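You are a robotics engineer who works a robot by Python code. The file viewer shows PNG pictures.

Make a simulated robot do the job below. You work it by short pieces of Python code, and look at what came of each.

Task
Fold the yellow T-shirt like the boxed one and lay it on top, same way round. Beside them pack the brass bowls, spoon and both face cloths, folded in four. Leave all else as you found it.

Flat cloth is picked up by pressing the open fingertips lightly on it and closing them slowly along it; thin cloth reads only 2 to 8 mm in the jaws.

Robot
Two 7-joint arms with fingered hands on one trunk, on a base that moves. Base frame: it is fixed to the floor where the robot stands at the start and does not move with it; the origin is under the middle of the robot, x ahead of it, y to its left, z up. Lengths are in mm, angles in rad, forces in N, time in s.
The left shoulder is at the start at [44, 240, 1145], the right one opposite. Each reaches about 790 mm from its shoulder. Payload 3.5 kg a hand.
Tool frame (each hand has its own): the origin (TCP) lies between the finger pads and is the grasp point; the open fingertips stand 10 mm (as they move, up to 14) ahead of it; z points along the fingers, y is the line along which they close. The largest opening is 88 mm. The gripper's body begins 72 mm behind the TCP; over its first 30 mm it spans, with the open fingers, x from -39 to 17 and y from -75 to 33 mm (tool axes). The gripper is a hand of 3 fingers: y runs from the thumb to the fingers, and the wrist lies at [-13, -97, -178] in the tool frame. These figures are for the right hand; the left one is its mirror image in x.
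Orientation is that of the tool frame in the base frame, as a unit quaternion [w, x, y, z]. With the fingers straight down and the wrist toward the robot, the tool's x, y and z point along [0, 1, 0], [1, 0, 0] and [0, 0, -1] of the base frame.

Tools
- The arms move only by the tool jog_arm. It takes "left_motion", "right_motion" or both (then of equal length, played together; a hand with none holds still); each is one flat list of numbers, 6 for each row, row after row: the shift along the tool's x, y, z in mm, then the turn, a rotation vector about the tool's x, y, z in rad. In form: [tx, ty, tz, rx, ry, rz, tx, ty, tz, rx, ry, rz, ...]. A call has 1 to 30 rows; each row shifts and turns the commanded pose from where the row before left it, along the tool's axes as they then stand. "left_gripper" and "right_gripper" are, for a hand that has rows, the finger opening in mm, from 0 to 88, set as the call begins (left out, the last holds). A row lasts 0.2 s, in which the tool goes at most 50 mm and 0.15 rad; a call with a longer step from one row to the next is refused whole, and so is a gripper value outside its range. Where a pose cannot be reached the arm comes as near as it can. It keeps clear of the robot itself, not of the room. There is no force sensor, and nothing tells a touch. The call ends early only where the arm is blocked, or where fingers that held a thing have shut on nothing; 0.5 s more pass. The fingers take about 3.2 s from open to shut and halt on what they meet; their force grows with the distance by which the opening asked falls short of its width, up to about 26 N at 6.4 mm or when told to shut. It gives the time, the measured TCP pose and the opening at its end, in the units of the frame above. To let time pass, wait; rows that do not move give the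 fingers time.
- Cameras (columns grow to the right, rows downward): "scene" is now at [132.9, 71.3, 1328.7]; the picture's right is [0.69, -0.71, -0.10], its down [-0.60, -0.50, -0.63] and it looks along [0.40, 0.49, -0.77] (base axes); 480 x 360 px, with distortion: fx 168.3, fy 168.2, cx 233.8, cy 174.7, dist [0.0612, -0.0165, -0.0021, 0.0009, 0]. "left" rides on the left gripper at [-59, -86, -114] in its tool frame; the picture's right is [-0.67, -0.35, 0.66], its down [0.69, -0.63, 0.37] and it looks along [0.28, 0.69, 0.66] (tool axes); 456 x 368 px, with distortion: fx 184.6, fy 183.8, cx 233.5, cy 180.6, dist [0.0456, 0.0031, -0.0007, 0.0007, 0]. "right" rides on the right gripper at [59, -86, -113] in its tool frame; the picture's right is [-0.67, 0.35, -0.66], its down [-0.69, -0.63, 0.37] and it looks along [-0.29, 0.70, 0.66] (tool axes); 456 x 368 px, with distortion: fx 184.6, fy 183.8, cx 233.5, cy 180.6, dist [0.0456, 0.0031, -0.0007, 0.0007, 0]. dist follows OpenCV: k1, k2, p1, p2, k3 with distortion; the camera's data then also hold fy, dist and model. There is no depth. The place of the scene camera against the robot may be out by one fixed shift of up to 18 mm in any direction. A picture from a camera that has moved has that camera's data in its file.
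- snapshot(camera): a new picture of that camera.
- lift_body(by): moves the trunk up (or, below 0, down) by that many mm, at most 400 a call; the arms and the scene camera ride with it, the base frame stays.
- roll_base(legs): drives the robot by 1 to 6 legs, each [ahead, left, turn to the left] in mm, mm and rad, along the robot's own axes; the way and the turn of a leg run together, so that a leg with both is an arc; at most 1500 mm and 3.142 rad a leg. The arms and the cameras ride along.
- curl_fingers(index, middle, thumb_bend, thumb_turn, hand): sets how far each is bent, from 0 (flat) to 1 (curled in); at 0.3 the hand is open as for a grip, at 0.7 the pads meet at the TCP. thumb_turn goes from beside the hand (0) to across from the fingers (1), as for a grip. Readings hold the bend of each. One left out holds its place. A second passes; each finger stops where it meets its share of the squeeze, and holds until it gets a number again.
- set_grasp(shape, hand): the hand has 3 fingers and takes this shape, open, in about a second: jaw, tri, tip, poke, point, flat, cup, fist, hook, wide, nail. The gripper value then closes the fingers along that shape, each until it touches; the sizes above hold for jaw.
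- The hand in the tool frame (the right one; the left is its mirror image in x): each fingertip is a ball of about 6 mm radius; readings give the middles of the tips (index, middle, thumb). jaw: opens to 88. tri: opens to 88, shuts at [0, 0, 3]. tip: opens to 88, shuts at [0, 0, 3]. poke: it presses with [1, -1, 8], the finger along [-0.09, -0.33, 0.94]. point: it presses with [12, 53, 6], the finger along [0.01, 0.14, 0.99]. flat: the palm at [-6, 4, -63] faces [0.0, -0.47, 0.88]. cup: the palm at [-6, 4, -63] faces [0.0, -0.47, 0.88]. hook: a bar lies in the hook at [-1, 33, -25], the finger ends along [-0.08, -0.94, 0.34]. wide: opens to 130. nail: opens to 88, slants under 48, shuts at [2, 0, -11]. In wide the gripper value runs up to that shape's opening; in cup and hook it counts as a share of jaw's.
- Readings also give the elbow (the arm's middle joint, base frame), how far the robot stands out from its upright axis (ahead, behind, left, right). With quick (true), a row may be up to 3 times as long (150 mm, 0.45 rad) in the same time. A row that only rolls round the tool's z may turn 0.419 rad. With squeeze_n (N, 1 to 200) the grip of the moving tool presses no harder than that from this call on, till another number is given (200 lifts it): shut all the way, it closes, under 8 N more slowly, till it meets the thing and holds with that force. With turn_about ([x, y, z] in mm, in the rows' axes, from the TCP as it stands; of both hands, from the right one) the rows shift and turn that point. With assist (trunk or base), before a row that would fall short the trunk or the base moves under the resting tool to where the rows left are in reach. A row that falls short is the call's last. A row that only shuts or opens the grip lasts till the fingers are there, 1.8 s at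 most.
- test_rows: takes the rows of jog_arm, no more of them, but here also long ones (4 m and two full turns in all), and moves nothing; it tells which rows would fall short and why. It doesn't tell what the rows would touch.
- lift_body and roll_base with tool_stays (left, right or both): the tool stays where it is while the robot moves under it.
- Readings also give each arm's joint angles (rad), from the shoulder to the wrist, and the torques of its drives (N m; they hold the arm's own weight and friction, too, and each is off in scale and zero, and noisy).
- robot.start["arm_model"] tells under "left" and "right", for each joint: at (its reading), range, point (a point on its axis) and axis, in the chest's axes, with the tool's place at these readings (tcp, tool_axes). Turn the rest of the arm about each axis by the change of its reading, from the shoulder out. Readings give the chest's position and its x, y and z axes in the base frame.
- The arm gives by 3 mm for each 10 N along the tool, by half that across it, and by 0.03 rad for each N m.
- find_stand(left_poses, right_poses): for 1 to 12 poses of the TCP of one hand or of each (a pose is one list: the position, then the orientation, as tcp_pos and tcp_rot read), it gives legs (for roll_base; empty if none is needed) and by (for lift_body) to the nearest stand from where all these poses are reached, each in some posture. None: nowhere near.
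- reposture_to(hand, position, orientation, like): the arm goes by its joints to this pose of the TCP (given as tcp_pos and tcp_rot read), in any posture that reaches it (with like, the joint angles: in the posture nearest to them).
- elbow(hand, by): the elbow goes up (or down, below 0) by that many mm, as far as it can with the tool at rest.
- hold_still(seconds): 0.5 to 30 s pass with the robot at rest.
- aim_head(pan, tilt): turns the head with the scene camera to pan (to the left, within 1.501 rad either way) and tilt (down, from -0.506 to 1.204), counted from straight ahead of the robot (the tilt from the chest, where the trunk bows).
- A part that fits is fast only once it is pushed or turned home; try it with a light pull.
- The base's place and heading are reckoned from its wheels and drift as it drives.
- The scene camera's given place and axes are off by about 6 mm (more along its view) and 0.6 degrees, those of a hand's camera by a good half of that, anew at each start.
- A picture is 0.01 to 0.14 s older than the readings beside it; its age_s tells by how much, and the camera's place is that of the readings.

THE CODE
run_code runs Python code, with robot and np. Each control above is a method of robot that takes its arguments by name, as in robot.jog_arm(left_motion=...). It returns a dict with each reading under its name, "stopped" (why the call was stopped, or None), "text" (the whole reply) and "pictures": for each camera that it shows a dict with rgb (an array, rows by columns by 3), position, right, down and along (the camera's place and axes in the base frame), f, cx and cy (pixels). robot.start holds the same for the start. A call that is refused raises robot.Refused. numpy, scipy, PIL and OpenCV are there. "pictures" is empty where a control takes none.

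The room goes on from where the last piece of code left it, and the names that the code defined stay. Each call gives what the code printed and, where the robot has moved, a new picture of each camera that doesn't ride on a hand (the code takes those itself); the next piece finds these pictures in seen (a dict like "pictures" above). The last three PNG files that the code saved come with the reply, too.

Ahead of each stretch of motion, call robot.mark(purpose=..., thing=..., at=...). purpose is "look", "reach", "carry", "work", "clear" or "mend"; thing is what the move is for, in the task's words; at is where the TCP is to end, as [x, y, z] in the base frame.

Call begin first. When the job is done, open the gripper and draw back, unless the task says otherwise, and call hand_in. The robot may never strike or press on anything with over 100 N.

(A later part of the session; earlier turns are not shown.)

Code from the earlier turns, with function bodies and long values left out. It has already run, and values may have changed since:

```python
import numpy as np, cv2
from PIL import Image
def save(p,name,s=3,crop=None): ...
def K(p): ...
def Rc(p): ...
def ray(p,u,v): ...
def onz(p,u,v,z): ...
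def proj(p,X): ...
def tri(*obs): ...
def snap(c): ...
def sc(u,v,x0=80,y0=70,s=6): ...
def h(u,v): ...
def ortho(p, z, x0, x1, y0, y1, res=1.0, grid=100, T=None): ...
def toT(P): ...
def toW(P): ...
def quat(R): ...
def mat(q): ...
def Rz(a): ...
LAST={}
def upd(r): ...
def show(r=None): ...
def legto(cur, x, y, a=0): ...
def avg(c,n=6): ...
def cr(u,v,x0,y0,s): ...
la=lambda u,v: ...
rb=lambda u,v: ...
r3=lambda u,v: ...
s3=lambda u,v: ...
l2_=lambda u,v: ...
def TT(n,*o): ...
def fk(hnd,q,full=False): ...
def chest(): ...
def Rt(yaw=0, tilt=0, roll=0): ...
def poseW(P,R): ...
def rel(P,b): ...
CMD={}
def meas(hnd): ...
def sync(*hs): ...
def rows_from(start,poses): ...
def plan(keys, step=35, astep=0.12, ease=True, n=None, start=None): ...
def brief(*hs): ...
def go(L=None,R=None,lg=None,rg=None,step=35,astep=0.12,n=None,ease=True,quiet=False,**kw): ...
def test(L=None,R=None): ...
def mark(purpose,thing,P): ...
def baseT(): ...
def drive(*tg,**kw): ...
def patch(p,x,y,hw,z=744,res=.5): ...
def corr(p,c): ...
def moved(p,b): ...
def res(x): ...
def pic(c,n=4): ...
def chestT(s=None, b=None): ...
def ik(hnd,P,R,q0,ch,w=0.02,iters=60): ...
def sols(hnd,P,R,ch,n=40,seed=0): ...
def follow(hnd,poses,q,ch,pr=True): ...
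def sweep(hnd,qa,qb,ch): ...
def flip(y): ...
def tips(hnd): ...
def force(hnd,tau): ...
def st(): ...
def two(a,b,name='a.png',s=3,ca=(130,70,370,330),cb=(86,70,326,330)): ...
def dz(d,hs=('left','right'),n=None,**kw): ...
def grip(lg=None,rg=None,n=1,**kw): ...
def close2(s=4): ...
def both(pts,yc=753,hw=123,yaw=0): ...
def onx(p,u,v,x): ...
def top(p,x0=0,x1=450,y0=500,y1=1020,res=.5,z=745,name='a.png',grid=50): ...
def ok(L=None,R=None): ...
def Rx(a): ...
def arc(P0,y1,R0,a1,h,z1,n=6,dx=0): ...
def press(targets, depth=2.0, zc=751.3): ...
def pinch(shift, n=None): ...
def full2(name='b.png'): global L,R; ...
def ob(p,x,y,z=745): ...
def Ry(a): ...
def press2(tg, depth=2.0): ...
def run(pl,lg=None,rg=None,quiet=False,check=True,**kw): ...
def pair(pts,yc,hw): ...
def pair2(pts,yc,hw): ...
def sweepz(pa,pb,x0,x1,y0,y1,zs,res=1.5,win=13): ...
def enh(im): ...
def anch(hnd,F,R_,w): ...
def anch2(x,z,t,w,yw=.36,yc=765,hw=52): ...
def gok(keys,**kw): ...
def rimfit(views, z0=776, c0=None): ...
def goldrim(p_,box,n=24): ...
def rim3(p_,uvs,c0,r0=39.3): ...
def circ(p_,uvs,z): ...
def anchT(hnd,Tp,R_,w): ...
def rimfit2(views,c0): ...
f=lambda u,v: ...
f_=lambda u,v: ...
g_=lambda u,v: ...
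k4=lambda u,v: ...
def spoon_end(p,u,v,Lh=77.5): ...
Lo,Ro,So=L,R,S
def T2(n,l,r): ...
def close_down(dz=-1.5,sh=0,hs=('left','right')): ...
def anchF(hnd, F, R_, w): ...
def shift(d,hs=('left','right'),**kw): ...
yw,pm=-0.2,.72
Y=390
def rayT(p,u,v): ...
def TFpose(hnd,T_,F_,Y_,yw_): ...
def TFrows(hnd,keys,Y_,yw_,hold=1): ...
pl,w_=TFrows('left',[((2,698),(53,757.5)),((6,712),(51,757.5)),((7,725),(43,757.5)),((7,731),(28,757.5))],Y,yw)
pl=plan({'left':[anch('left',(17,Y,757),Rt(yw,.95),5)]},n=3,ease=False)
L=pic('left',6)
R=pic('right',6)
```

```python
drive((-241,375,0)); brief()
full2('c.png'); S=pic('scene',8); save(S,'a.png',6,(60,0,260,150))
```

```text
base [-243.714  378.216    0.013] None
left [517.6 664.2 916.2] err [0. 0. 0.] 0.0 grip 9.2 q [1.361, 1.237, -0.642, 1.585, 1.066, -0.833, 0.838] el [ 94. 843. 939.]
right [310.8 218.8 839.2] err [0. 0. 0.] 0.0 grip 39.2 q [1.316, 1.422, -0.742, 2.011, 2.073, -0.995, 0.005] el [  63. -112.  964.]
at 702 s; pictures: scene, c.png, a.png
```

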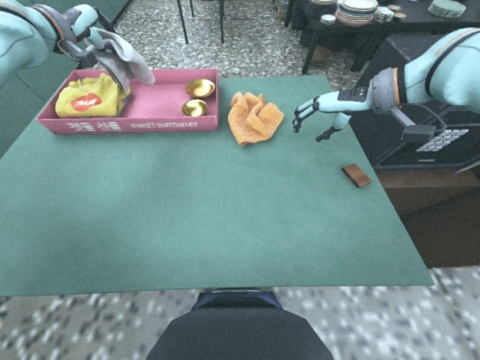

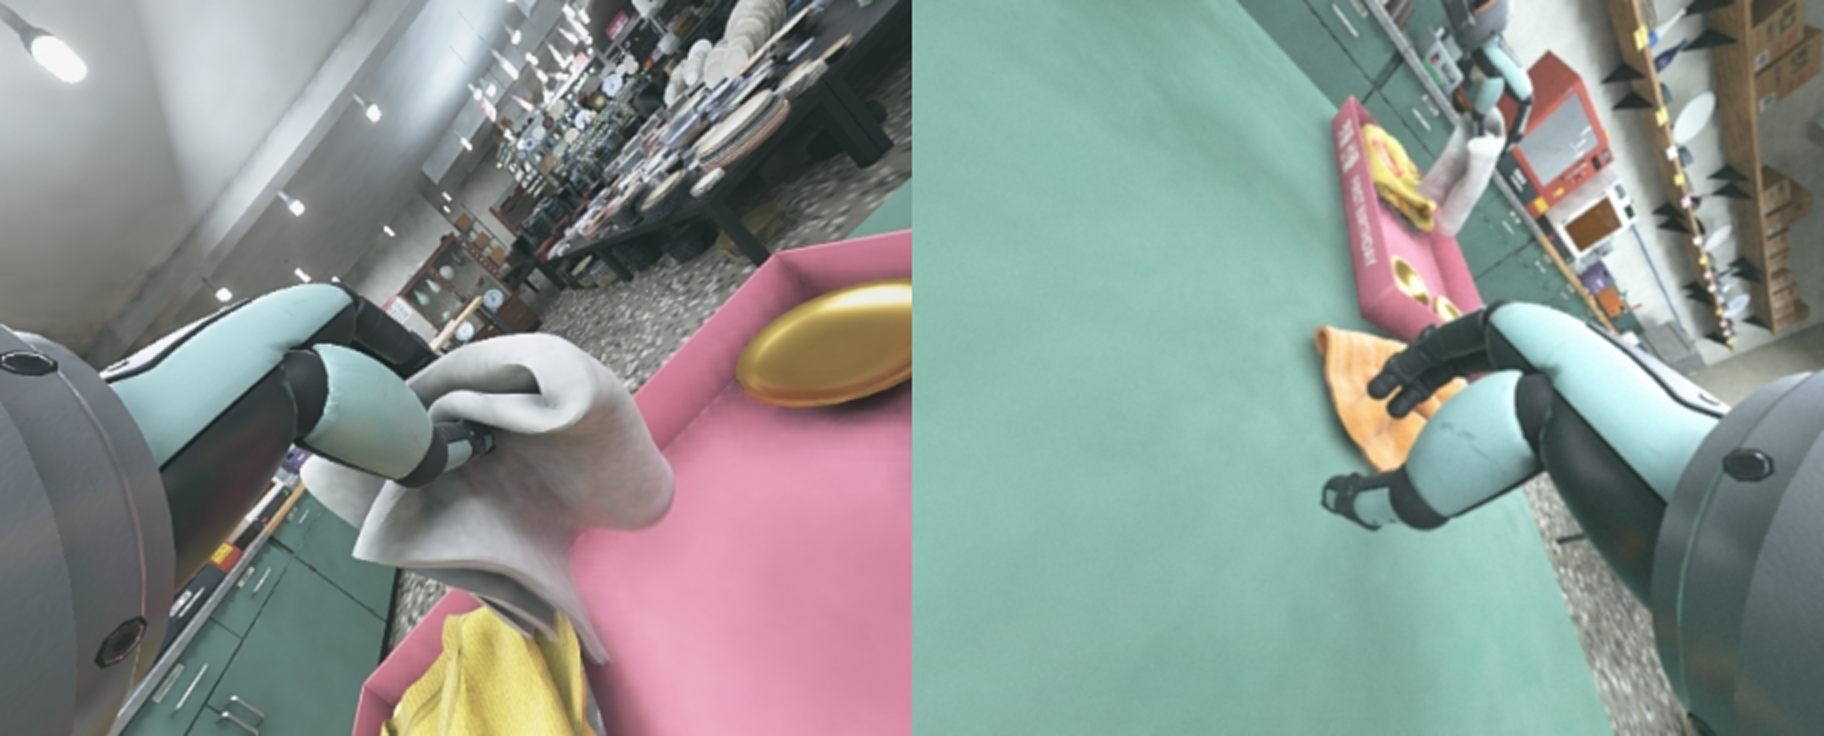

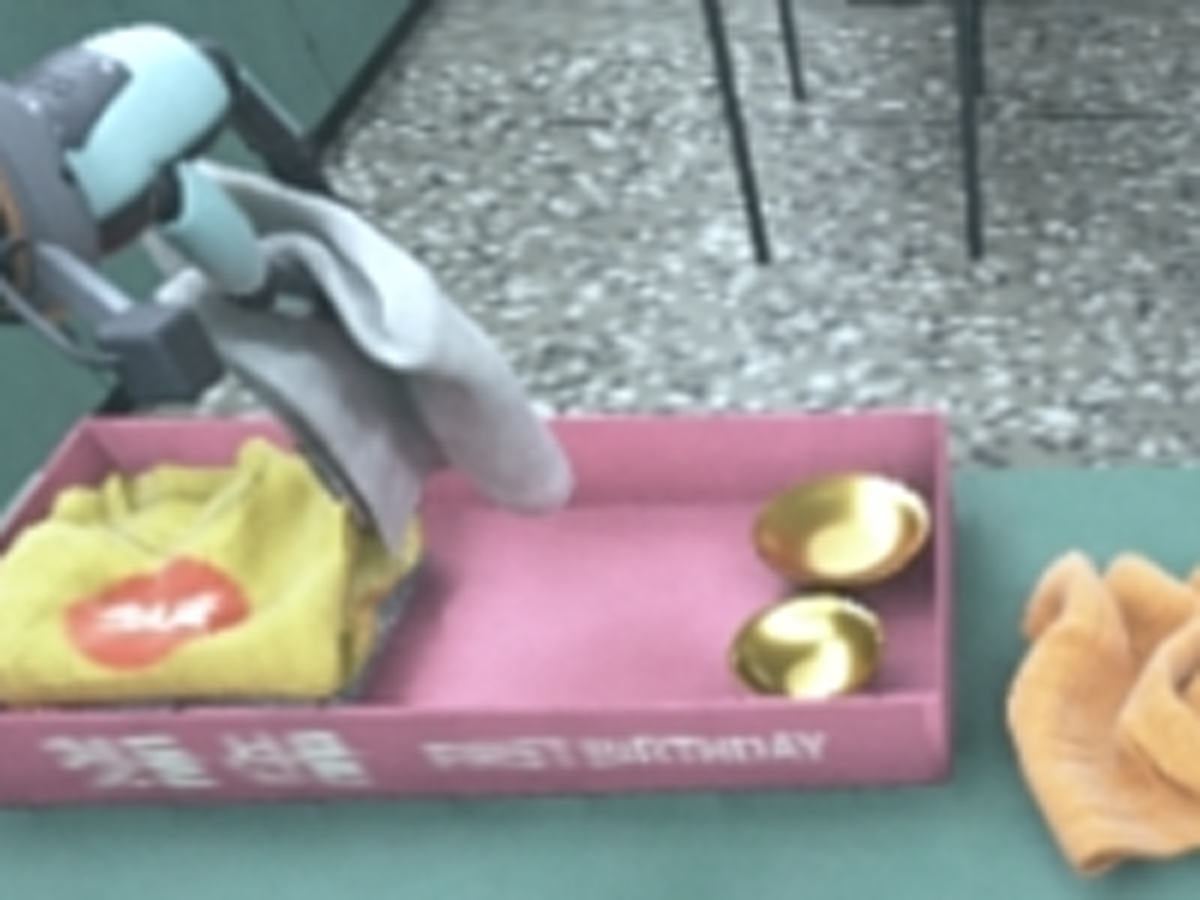

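```python
sp=lambda u,v:(60+(u+.5)/6-.5,(v+.5)/6-.5)
TT('low corner',(L,303,331),(S,*sp(398,556)))
TT('fold bottom',(L,329,257),(S,*sp(550,505)),(R,(1445-912)/2,116))
TT('top left',(L,177,277),(S,*sp(160,300)))
TT('fold top',(L,275,213),(S,*sp(410,368)))
TT('box FR',(L,389,126),(S,*sp(948,412)))
TT('box NL',(R,(1332-912)/2,58),(S,*sp(-135,715)))
print(toT(onz(S,*sp(948,700),792)).round(),toT(onz(S,*sp(500,707),792)).round(),toT(onz(S,*sp(600,415),792)).round())
top(S,400,700,400,800,0.5,z=745,name='a.png',grid=20)
```

```text
low corner [504.9 698.1 805.7] [1.2, 1.2]
fold bottom [550.9 636.6 806.3] [9.1, 2.3, 9.9]
top left [478.7 709.2 924.4] [0.3, 0.3]
fold top [497.5 639.9 896. ] [2.1, 2.1]
box FR [662.8 436.7 790.8] [0.4, 0.4]
box NL [426.3 951.6 749.5] [18.7, 18.7]
[424. 426. 792.] [417. 633. 792.] [656. 636. 792.]
at 702 s; pictures: a.png
```

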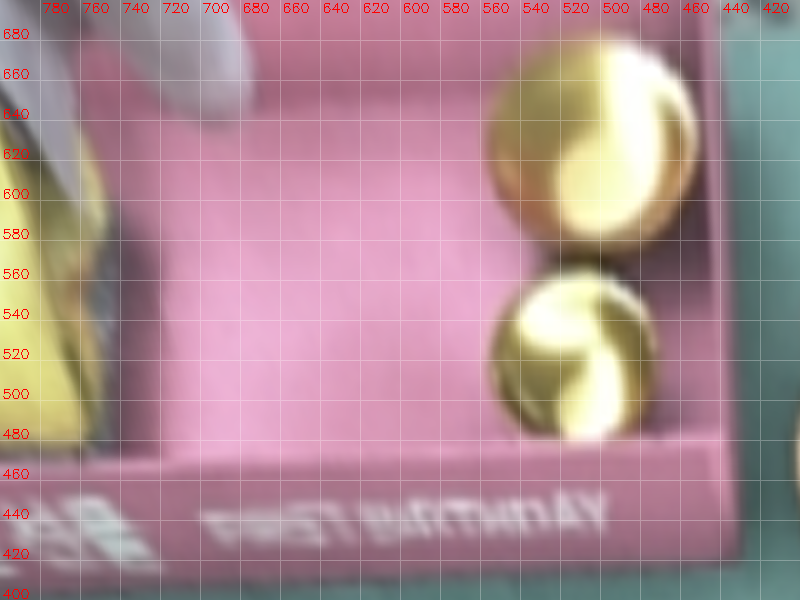

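```python
mark('carry','white face cloth',(540,640,768))
go([((590,645,890),Rt(-0.05,.62)),((612,640,864),Rt(0.0,.62))],None,step=20,quiet=True)
go([((595,640,848),Rt(0,.6)),((572,640,822),Rt(-.05,.55))],None,step=12); st()
full2('c.png'); S=pic('scene',8); save(S,'a.png',7,(80,20,240,140))
```

```text
left [572.5 640.2 821.8] err [ 0.5  0.2 -0.2] 0.001 grip 8.0 q [1.349, 0.932, -0.665, 1.323, 0.723, -0.857, 0.977] el [136. 782. 883.]
left [572.5 640.2 821.8] err [ 0.5  0.2 -0.2] g 8.0 tipz [824.7 825.4 818. ] tau [14.69, 7.76, 5.59, 2.49, -0.14, 0.39] bend [0.66, 0.66, 0.68, 1.0]
right [311.2 218.7 838.7] err [ 0.4 -0.1 -0.5] g 39.2 tipz [840.9 840.5 830.3] tau [8.74, 7.48, 4.77, 0.48, 0.04, 0.29] bend [0.52, 0.52, 0.53, 1.0]
at 706 s; pictures: scene, c.png, a.png
```

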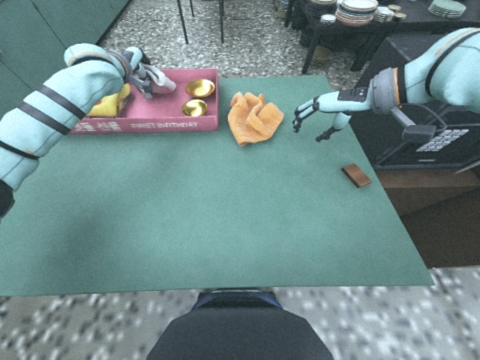

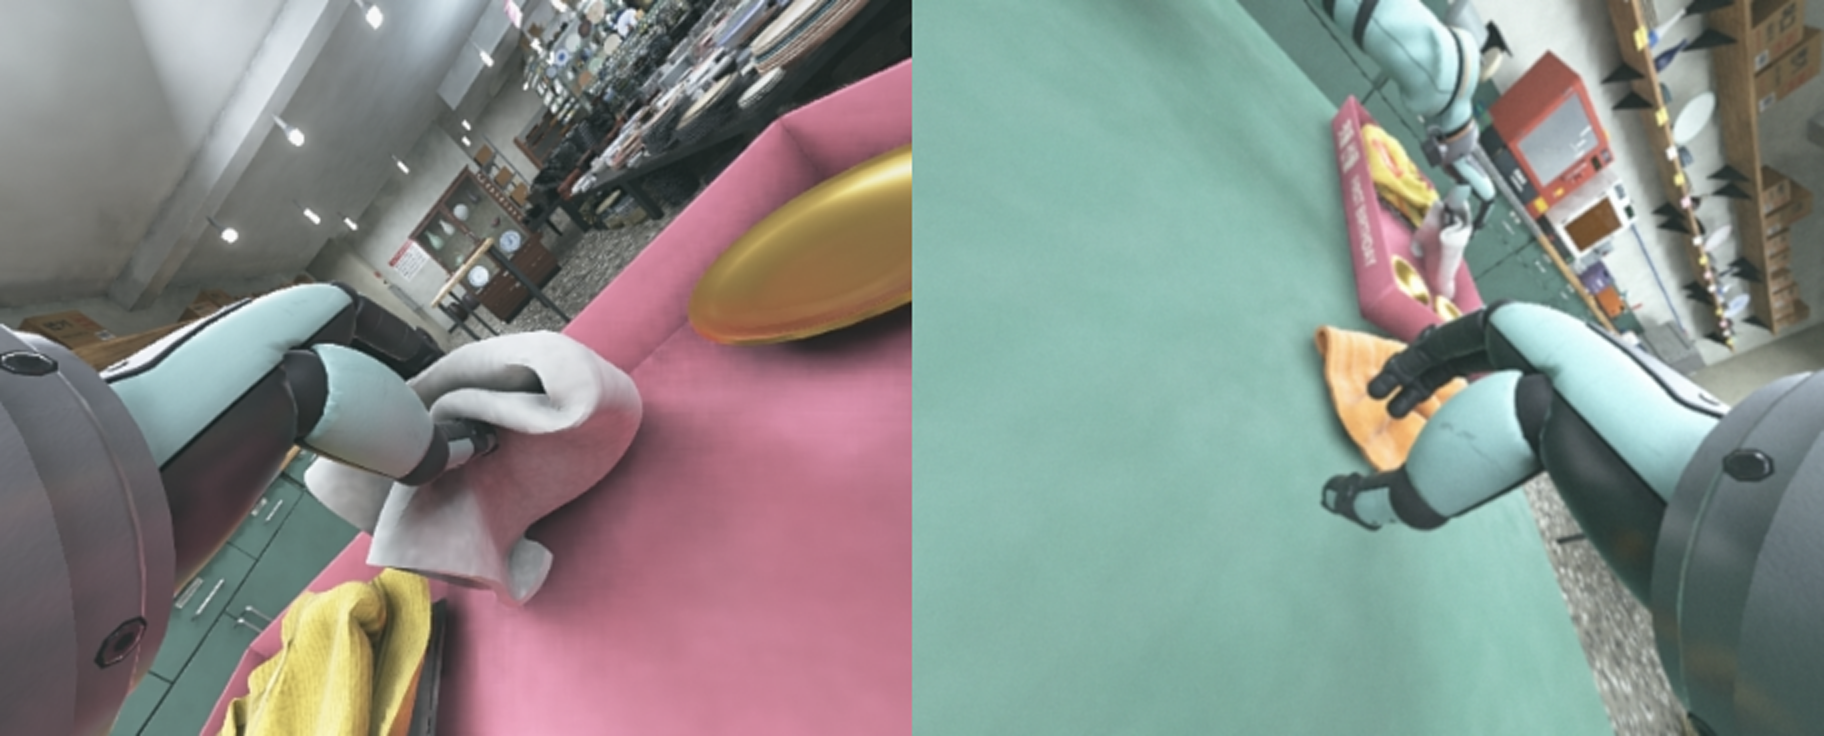

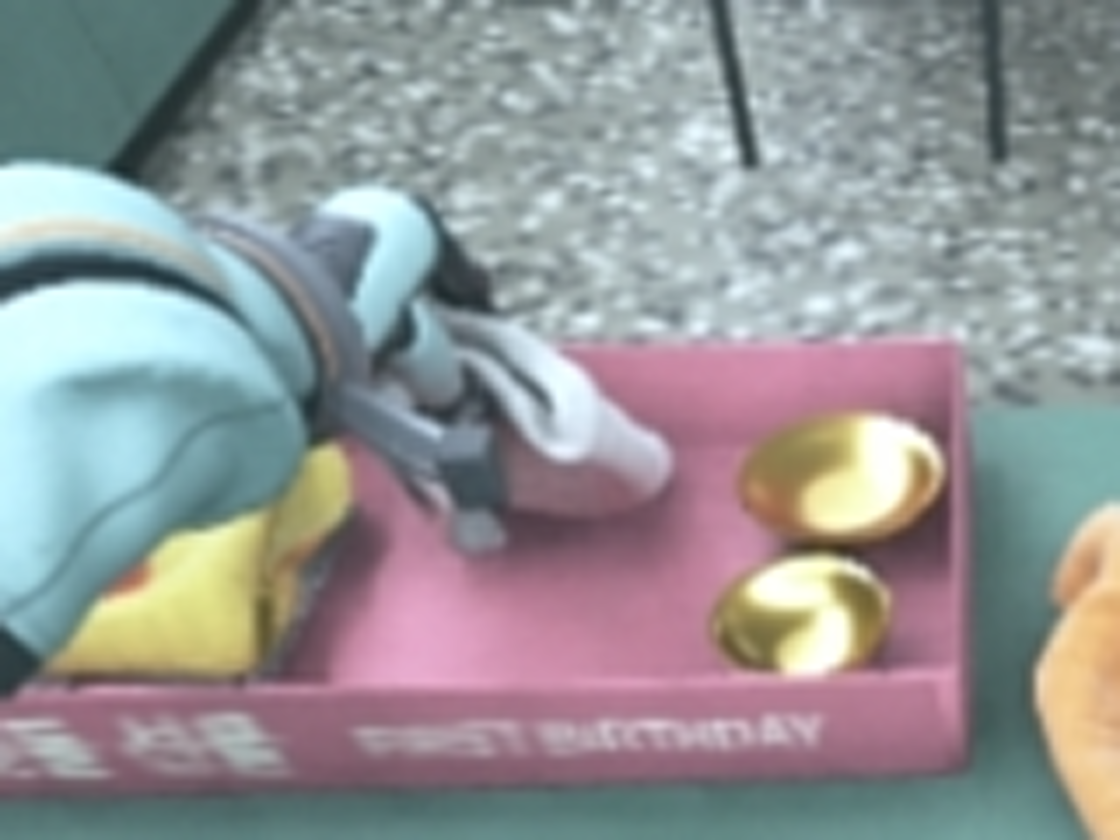

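```python
mark('mend','white face cloth',(540,640,768))
go([((595,648,855),Rt(-.25,.68)),((622,655,868),Rt(-.45,.78))],None,step=16,astep=0.08)
L=pic('left',6); S=pic('scene',8); save(L,'b.png',4,(130,130,400,368)); save(S,'a.png',7,(80,20,240,140))
```

```text
left [623.4 655.1 866.9] err [ 1.4  0.1 -1.1] 0.005 grip 6.0 q [1.491, 0.834, -0.569, 0.74, 2.105, -0.527, -0.81] el [162. 749. 906.]
at 709 s; pictures: scene, b.png, a.png
```

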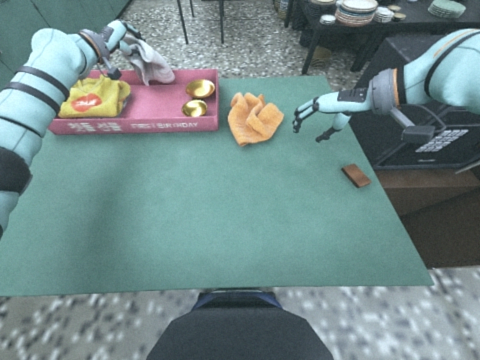

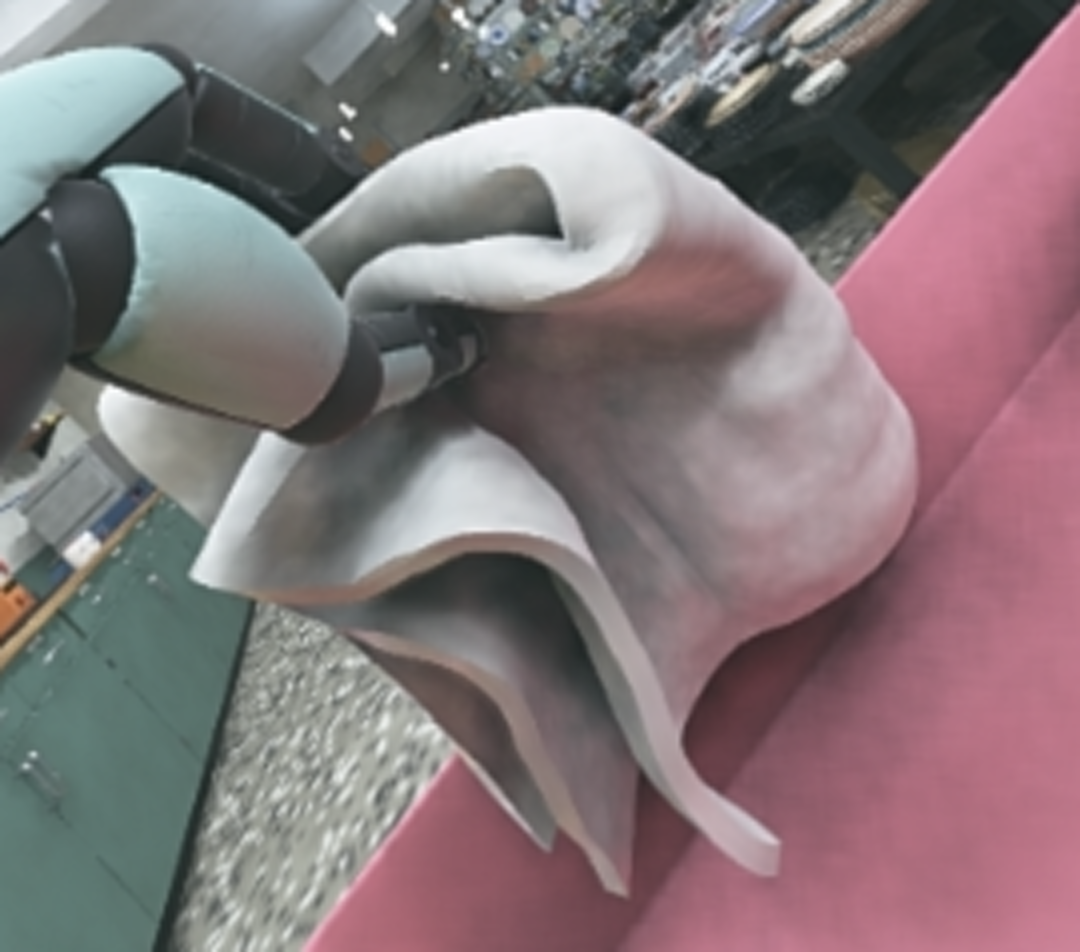

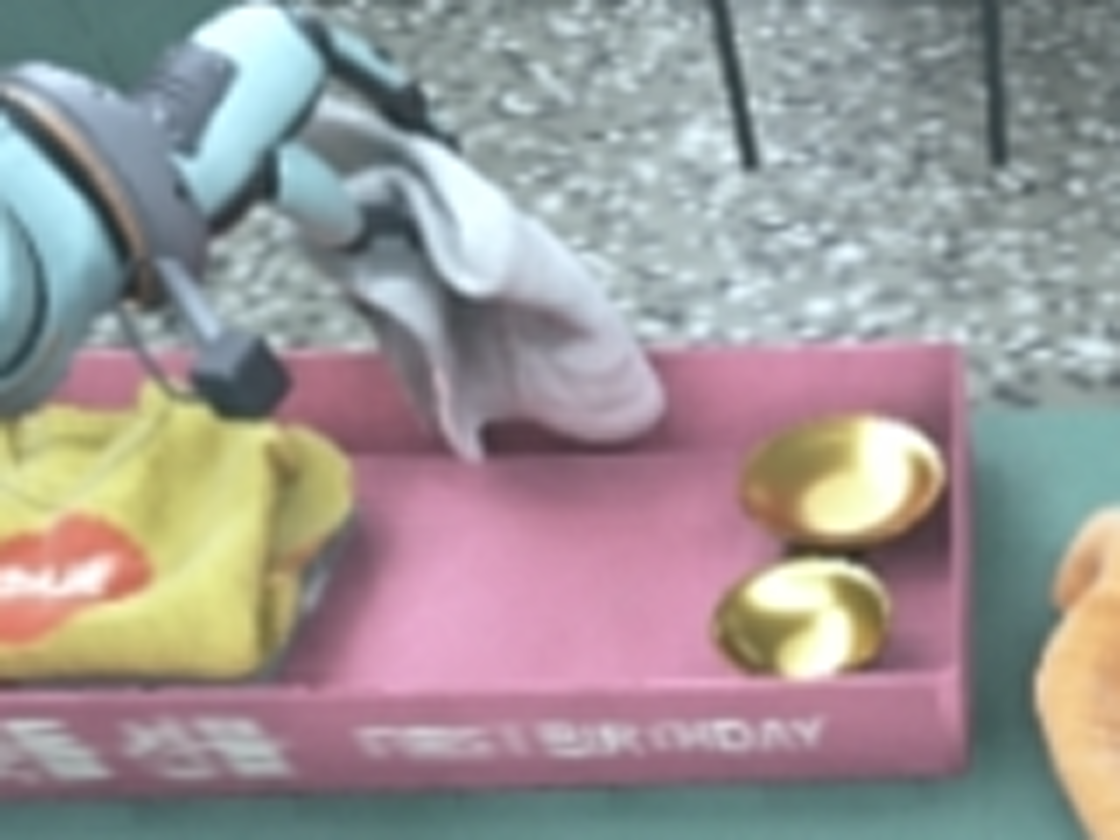

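```python
mark('carry','white face cloth',(584,640,775))
go([((570,648,872),Rt(-.35,.4)),((508,642,866),Rt(-.25,.02))],None,step=22,astep=0.1)
L=pic('left',6); S=pic('scene',8); save(L,'b.png',4,(130,130,400,368)); save(S,'a.png',7,(80,20,240,140))
```

```text
left [508.8 641.8 866.4] err [ 0.8 -0.2  0.4] 0.007 grip 3.6 q [1.861, 1.127, -1.236, 1.194, 1.827, -1.204, 0.6] el [ 145.  786. 1014.]
at 712 s; pictures: scene, b.png, a.png
```

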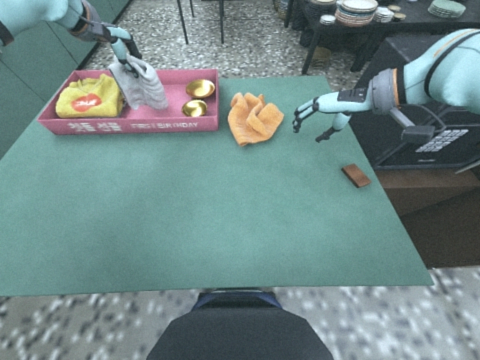

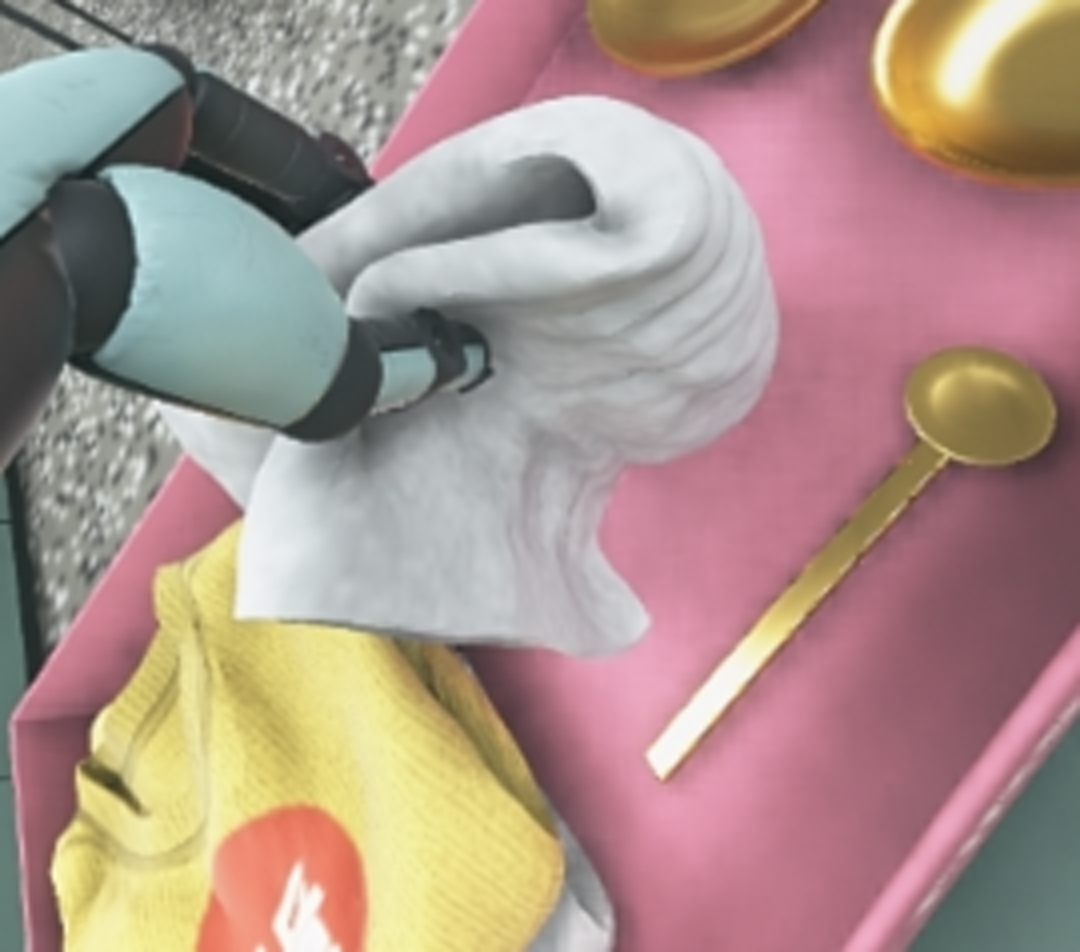

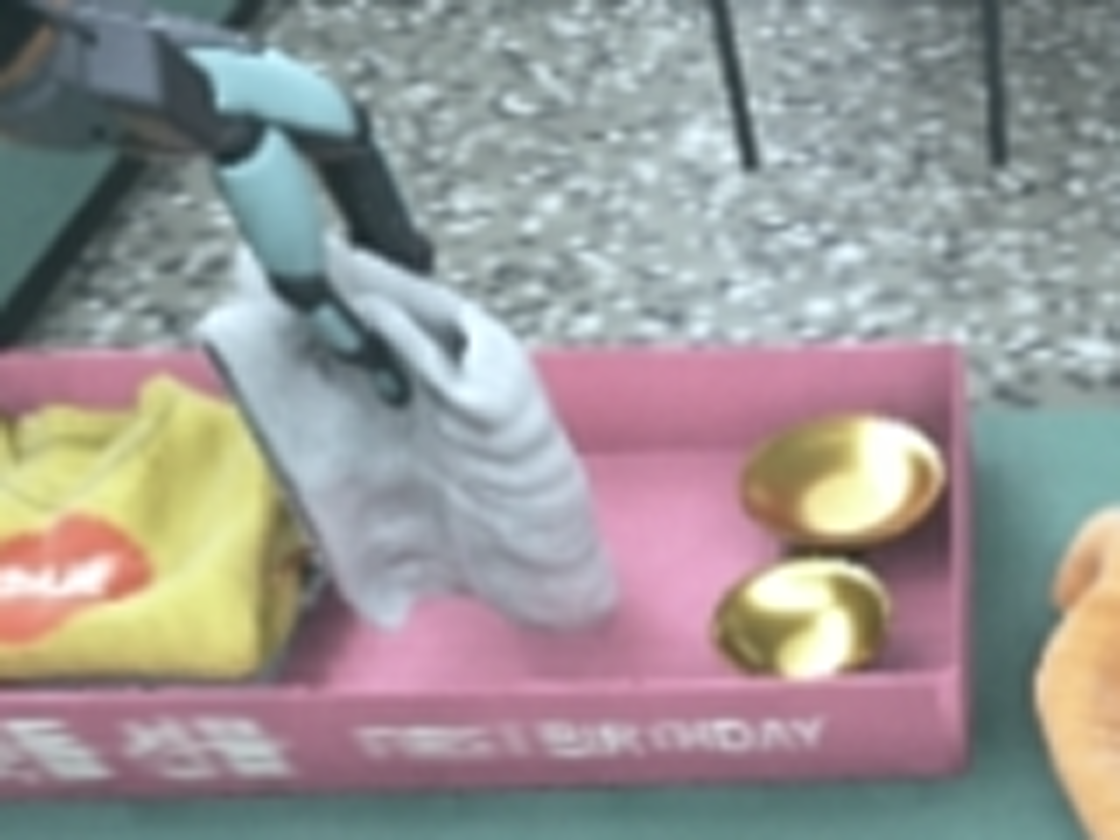

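```python
go([((520,642,850),Rt(-.2,.03)),((545,641,828),Rt(-.05,.08)),((566,640,800),Rt(.1,.16))],None,step=12); st()
L=pic('left',6); S=pic('scene',8); save(L,'b.png',4,(130,100,430,368)); save(S,'a.png',7,(80,20,240,140))
```

```text
left [567.4 639.5 799.8] err [ 1.4 -0.5 -0.2] 0.004 grip 3.2 q [1.834, 0.958, -1.395, 1.051, 1.389, -0.988, 1.08] el [171. 748. 985.]
left [567.4 639.5 799.8] err [ 1.4 -0.5 -0.2] g 3.2 tipz [798.2 797.6 796.7] tau [16.14, 5.16, 5.37, -0.18, -0.2, 0.27] bend [0.67, 0.68, 0.69, 1.0]
right [311.2 218.4 838.7] err [ 0.4 -0.3 -0.5] g 39.2 tipz [840.9 840.5 830.3] tau [8.57, 7.44, 4.8, 0.52, 0.04, 0.29] bend [0.52, 0.52, 0.53, 1.0]
at 715 s; pictures: scene, b.png, a.png
```

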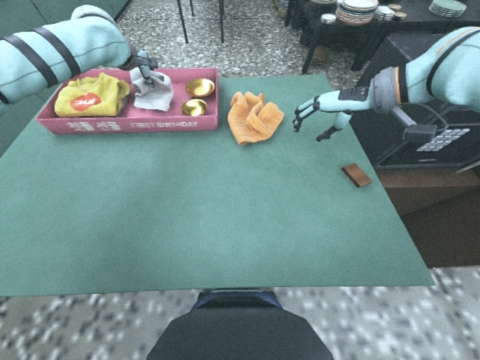

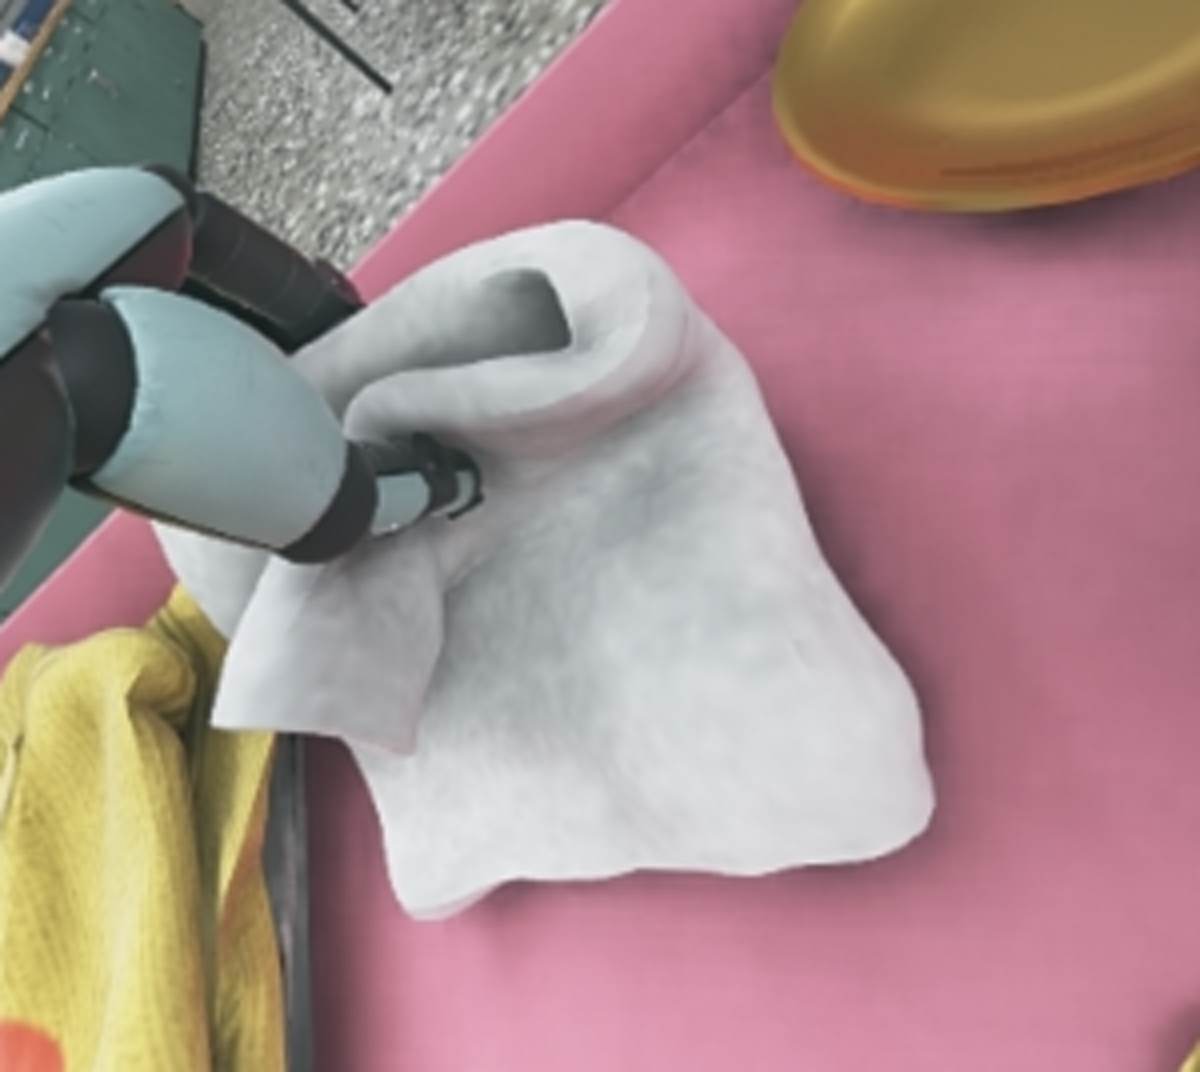

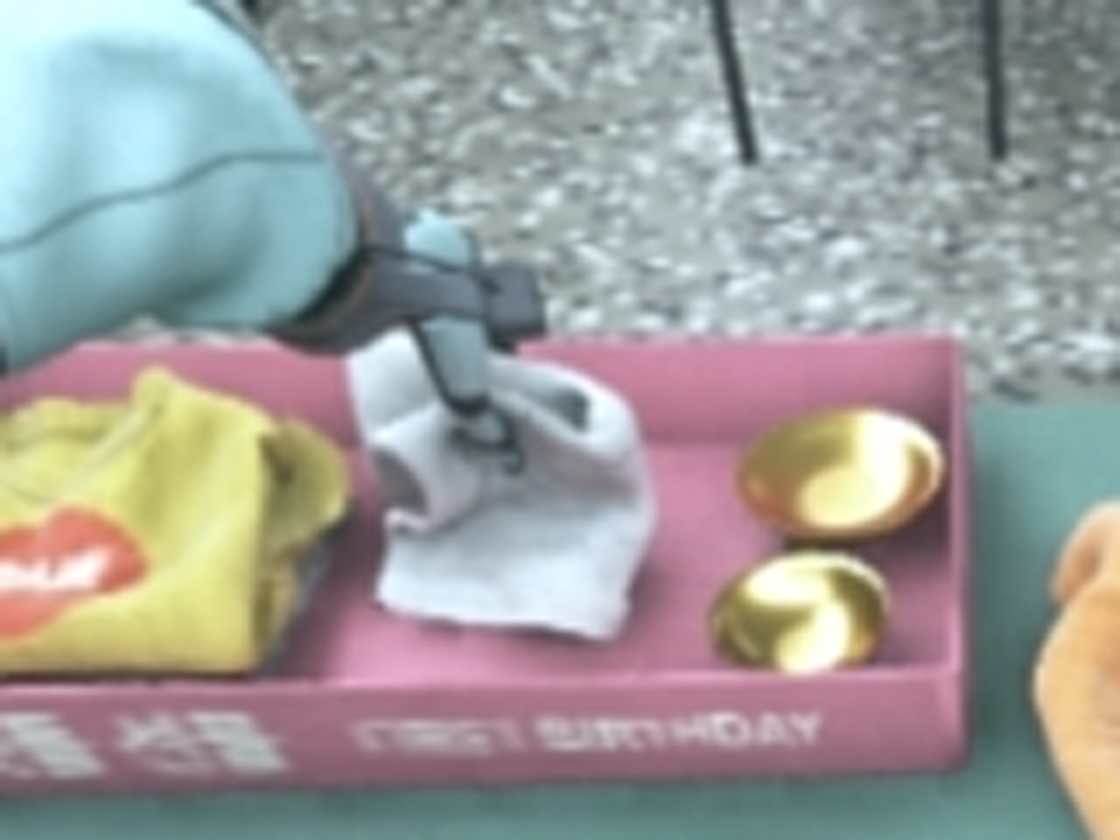

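```python
go([((578,640,784),Rt(.14,.19)),((584,640,771),Rt(.15,.22))],None,step=8,quiet=True); print(tips('left').round(1))
mark('clear','white face cloth',(604,643,775))
Tq=np.array([577,639,764.])
pl=plan({'left':[anchT('left',Tq+[1,0,0],Rt(.15,.26),16),anchT('left',Tq+[2,0,-1],Rt(.15,.34),32),anchT('left',Tq+[3,0,-2],Rt(.15,.42),46)]},n=8,ease=False); pl['left']+=[pl['left'][-1]]
run(pl,46,None,quiet=True); st(); brief('left'); print(tips('left').round(1))
L=pic('left',6); S=pic('scene',8); save(L,'b.png',4,(130,100,430,368)); save(S,'a.png',7,(80,20,240,140))
```

```text
[[595.9 637.5 770.4]
 [592.9 651.4 770.1]
 [579.  639.  768. ]]
left [606.7 642.7 777. ] err [ 1.2 -0.2  0.8] g 45.8 tipz [784.8 786.1 763.5] tau [15.03, 5.12, 4.02, 0.0, 0.09, 0.02] bend [0.49, 0.49, 0.5, 1.0]
right [311.  218.4 838.8] err [ 0.2 -0.4 -0.4] g 39.2 tipz [841.  840.6 830.4] tau [8.78, 7.71, 4.87, 0.43, 0.04, 0.27] bend [0.52, 0.52, 0.53, 1.0]
left [606.7 642.7 777. ] err [ 1.2 -0.2  0.8] 0.003 grip 45.8 q [1.758, 0.878, -1.44, 0.981, 0.88, -0.757, 1.407] el [177. 733. 958.]
[[634.  641.5 784.8]
 [632.7 655.6 786.1]
 [579.6 638.7 763.5]]
at 719 s; pictures: scene, b.png, a.png
```

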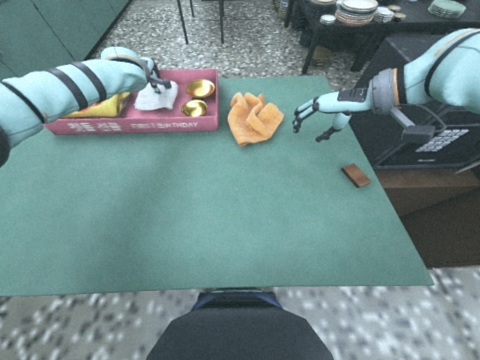

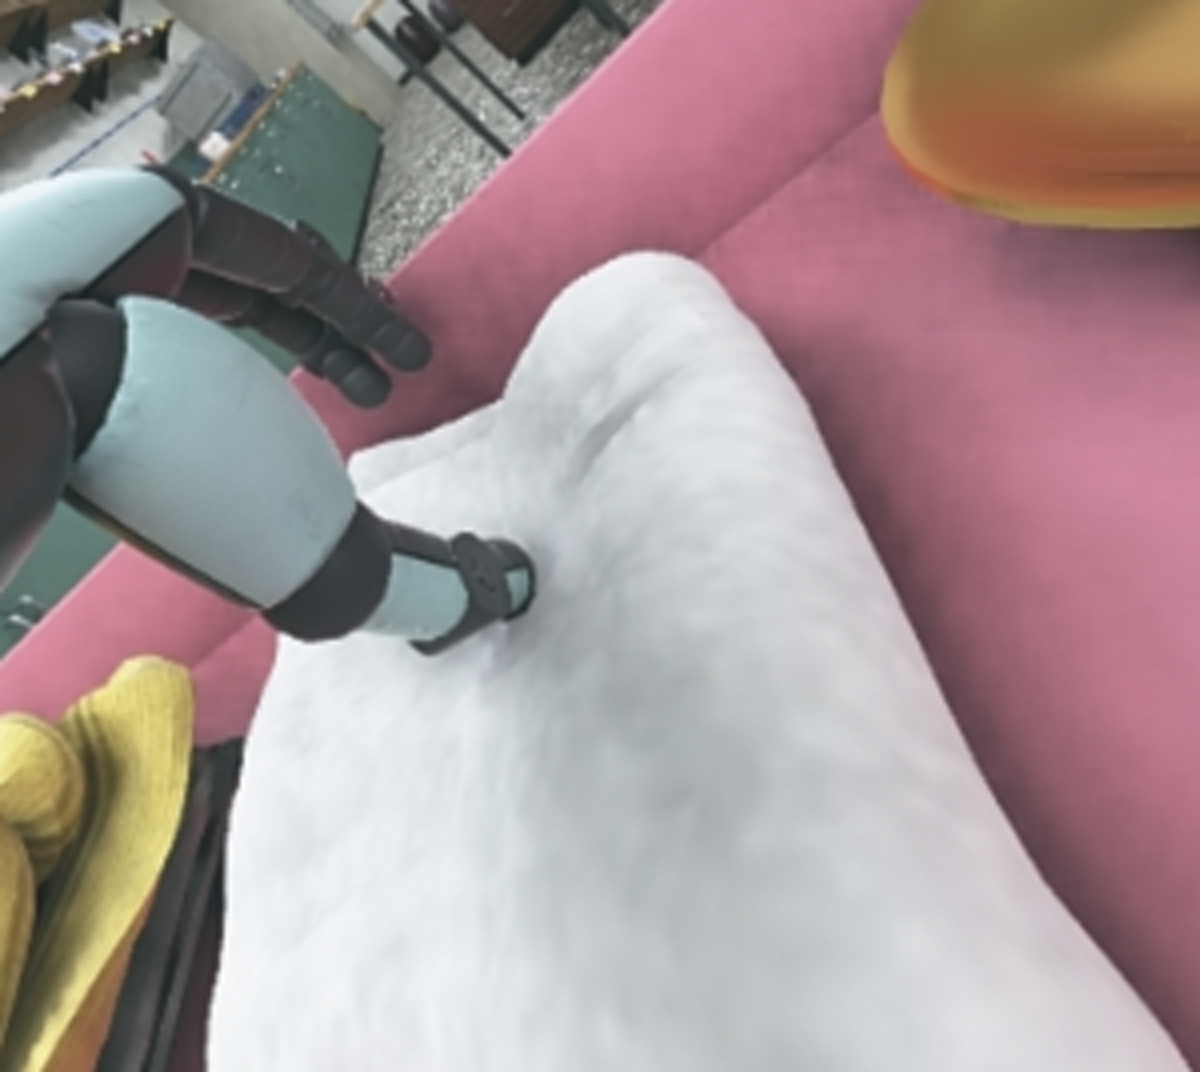

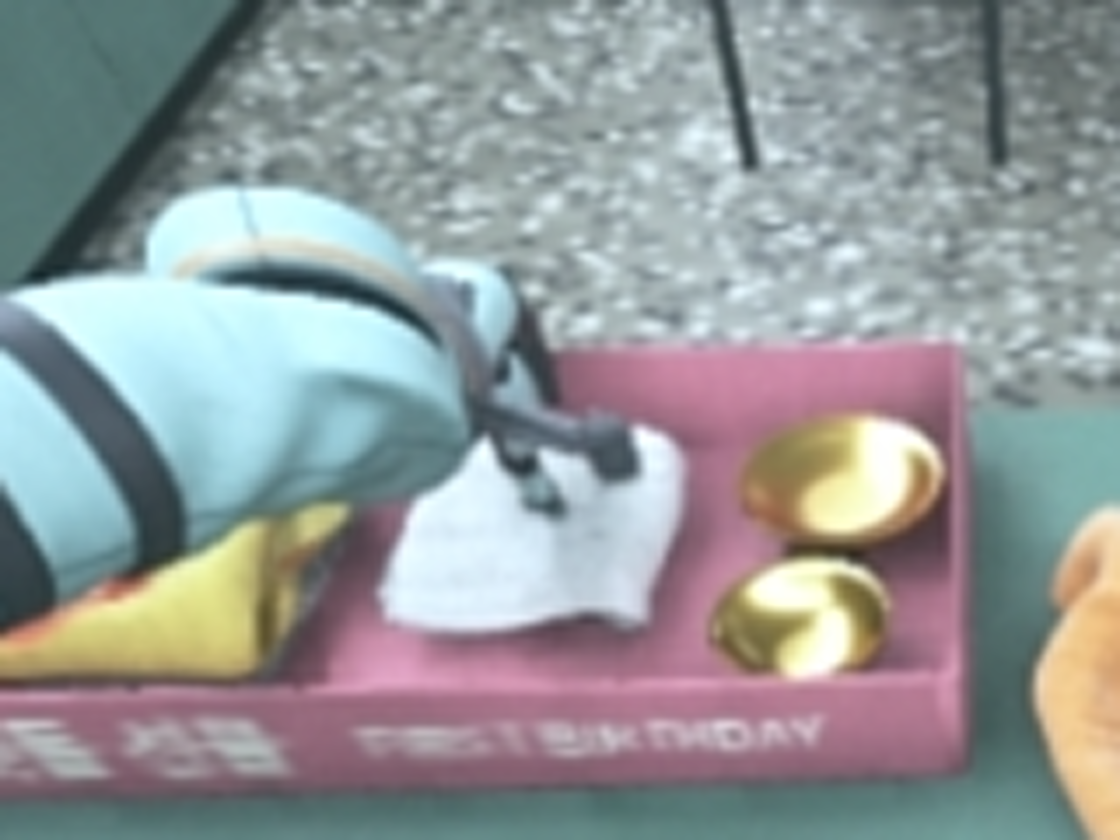

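```python
mark('clear','white face cloth',(500,620,880))
go([((603,643,800),Rt(.15,.42)),((560,640,860),Rt(.0,.2)),((520,625,885),Rt(-.15,.0))],None,step=22)
L=pic('left',8); S=pic('scene',8); save(L,'b.png',2.5)
a_=top(L,420,680,520,780,0.4,z=757,name=None,grid=20); b_=top(S,420,680,520,780,0.4,z=757,name=None,grid=20); Image.fromarray(np.hstack([a_,b_])).save('a.png')
```

```text
left [520.5 625.6 884.6] err [ 0.5  0.6 -0.4] 0.007 grip 46.4 q [1.981, 1.058, -1.353, 1.105, 1.855, -1.246, 0.724] el [ 157.  762. 1034.]
at 722 s; pictures: scene, b.png, a.png
```

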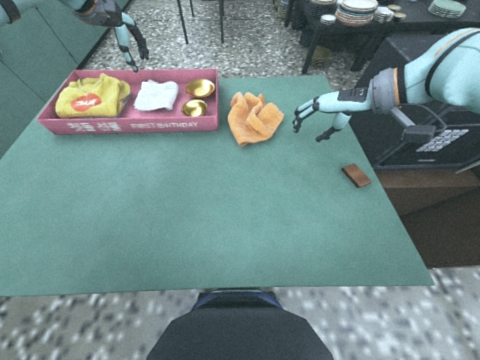

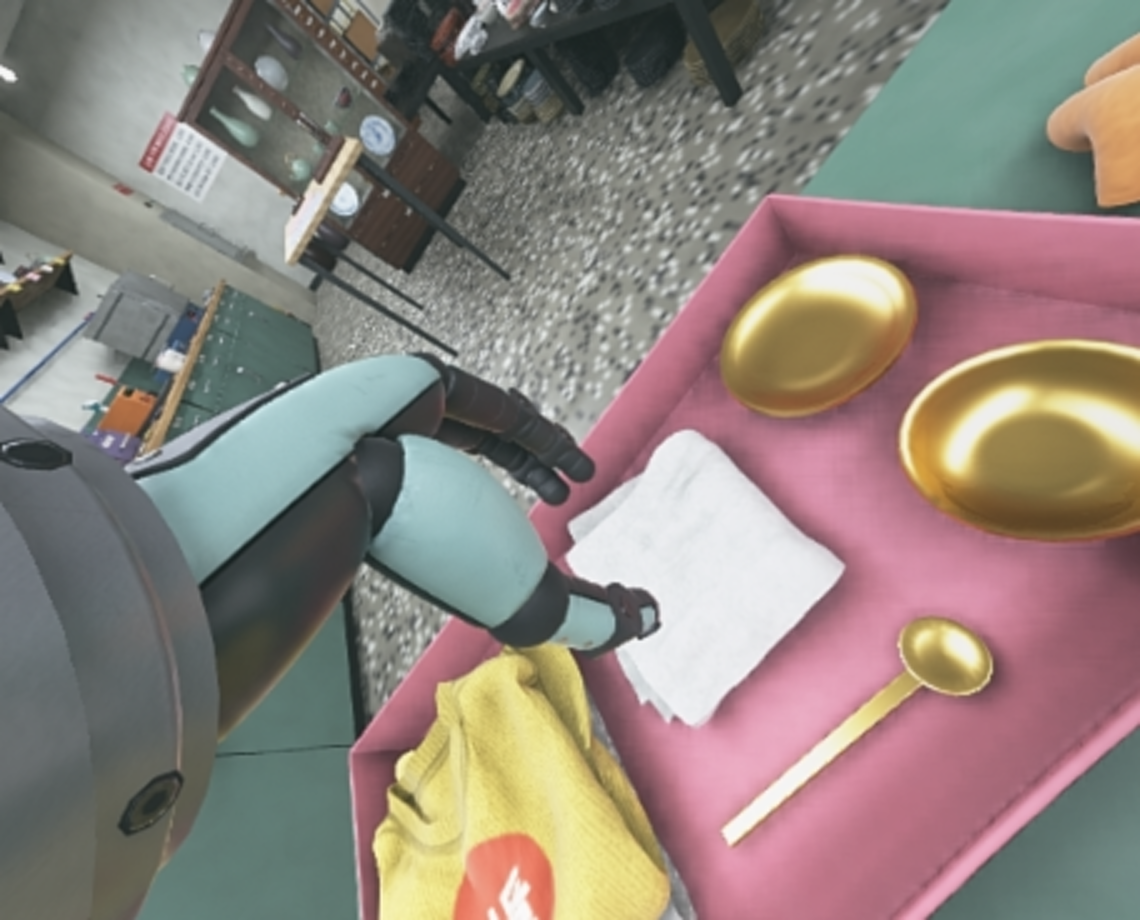

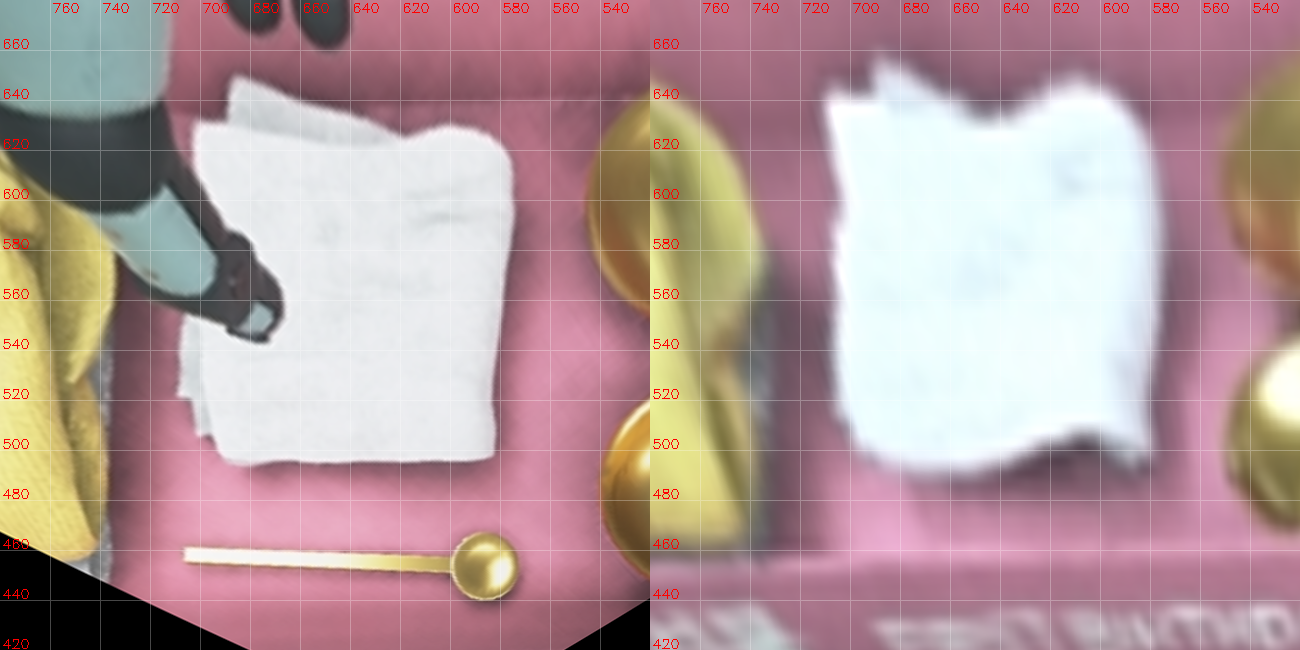

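```python
S=pic('scene',16); save(S,'a.png',12,(218,82,298,152))
save(Ro,'b.png',8,(150,50,285,180)); save(Lo,'c.png',11,(200,135,290,210))
```

```text
at 722 s; pictures: a.png, b.png, c.png
```

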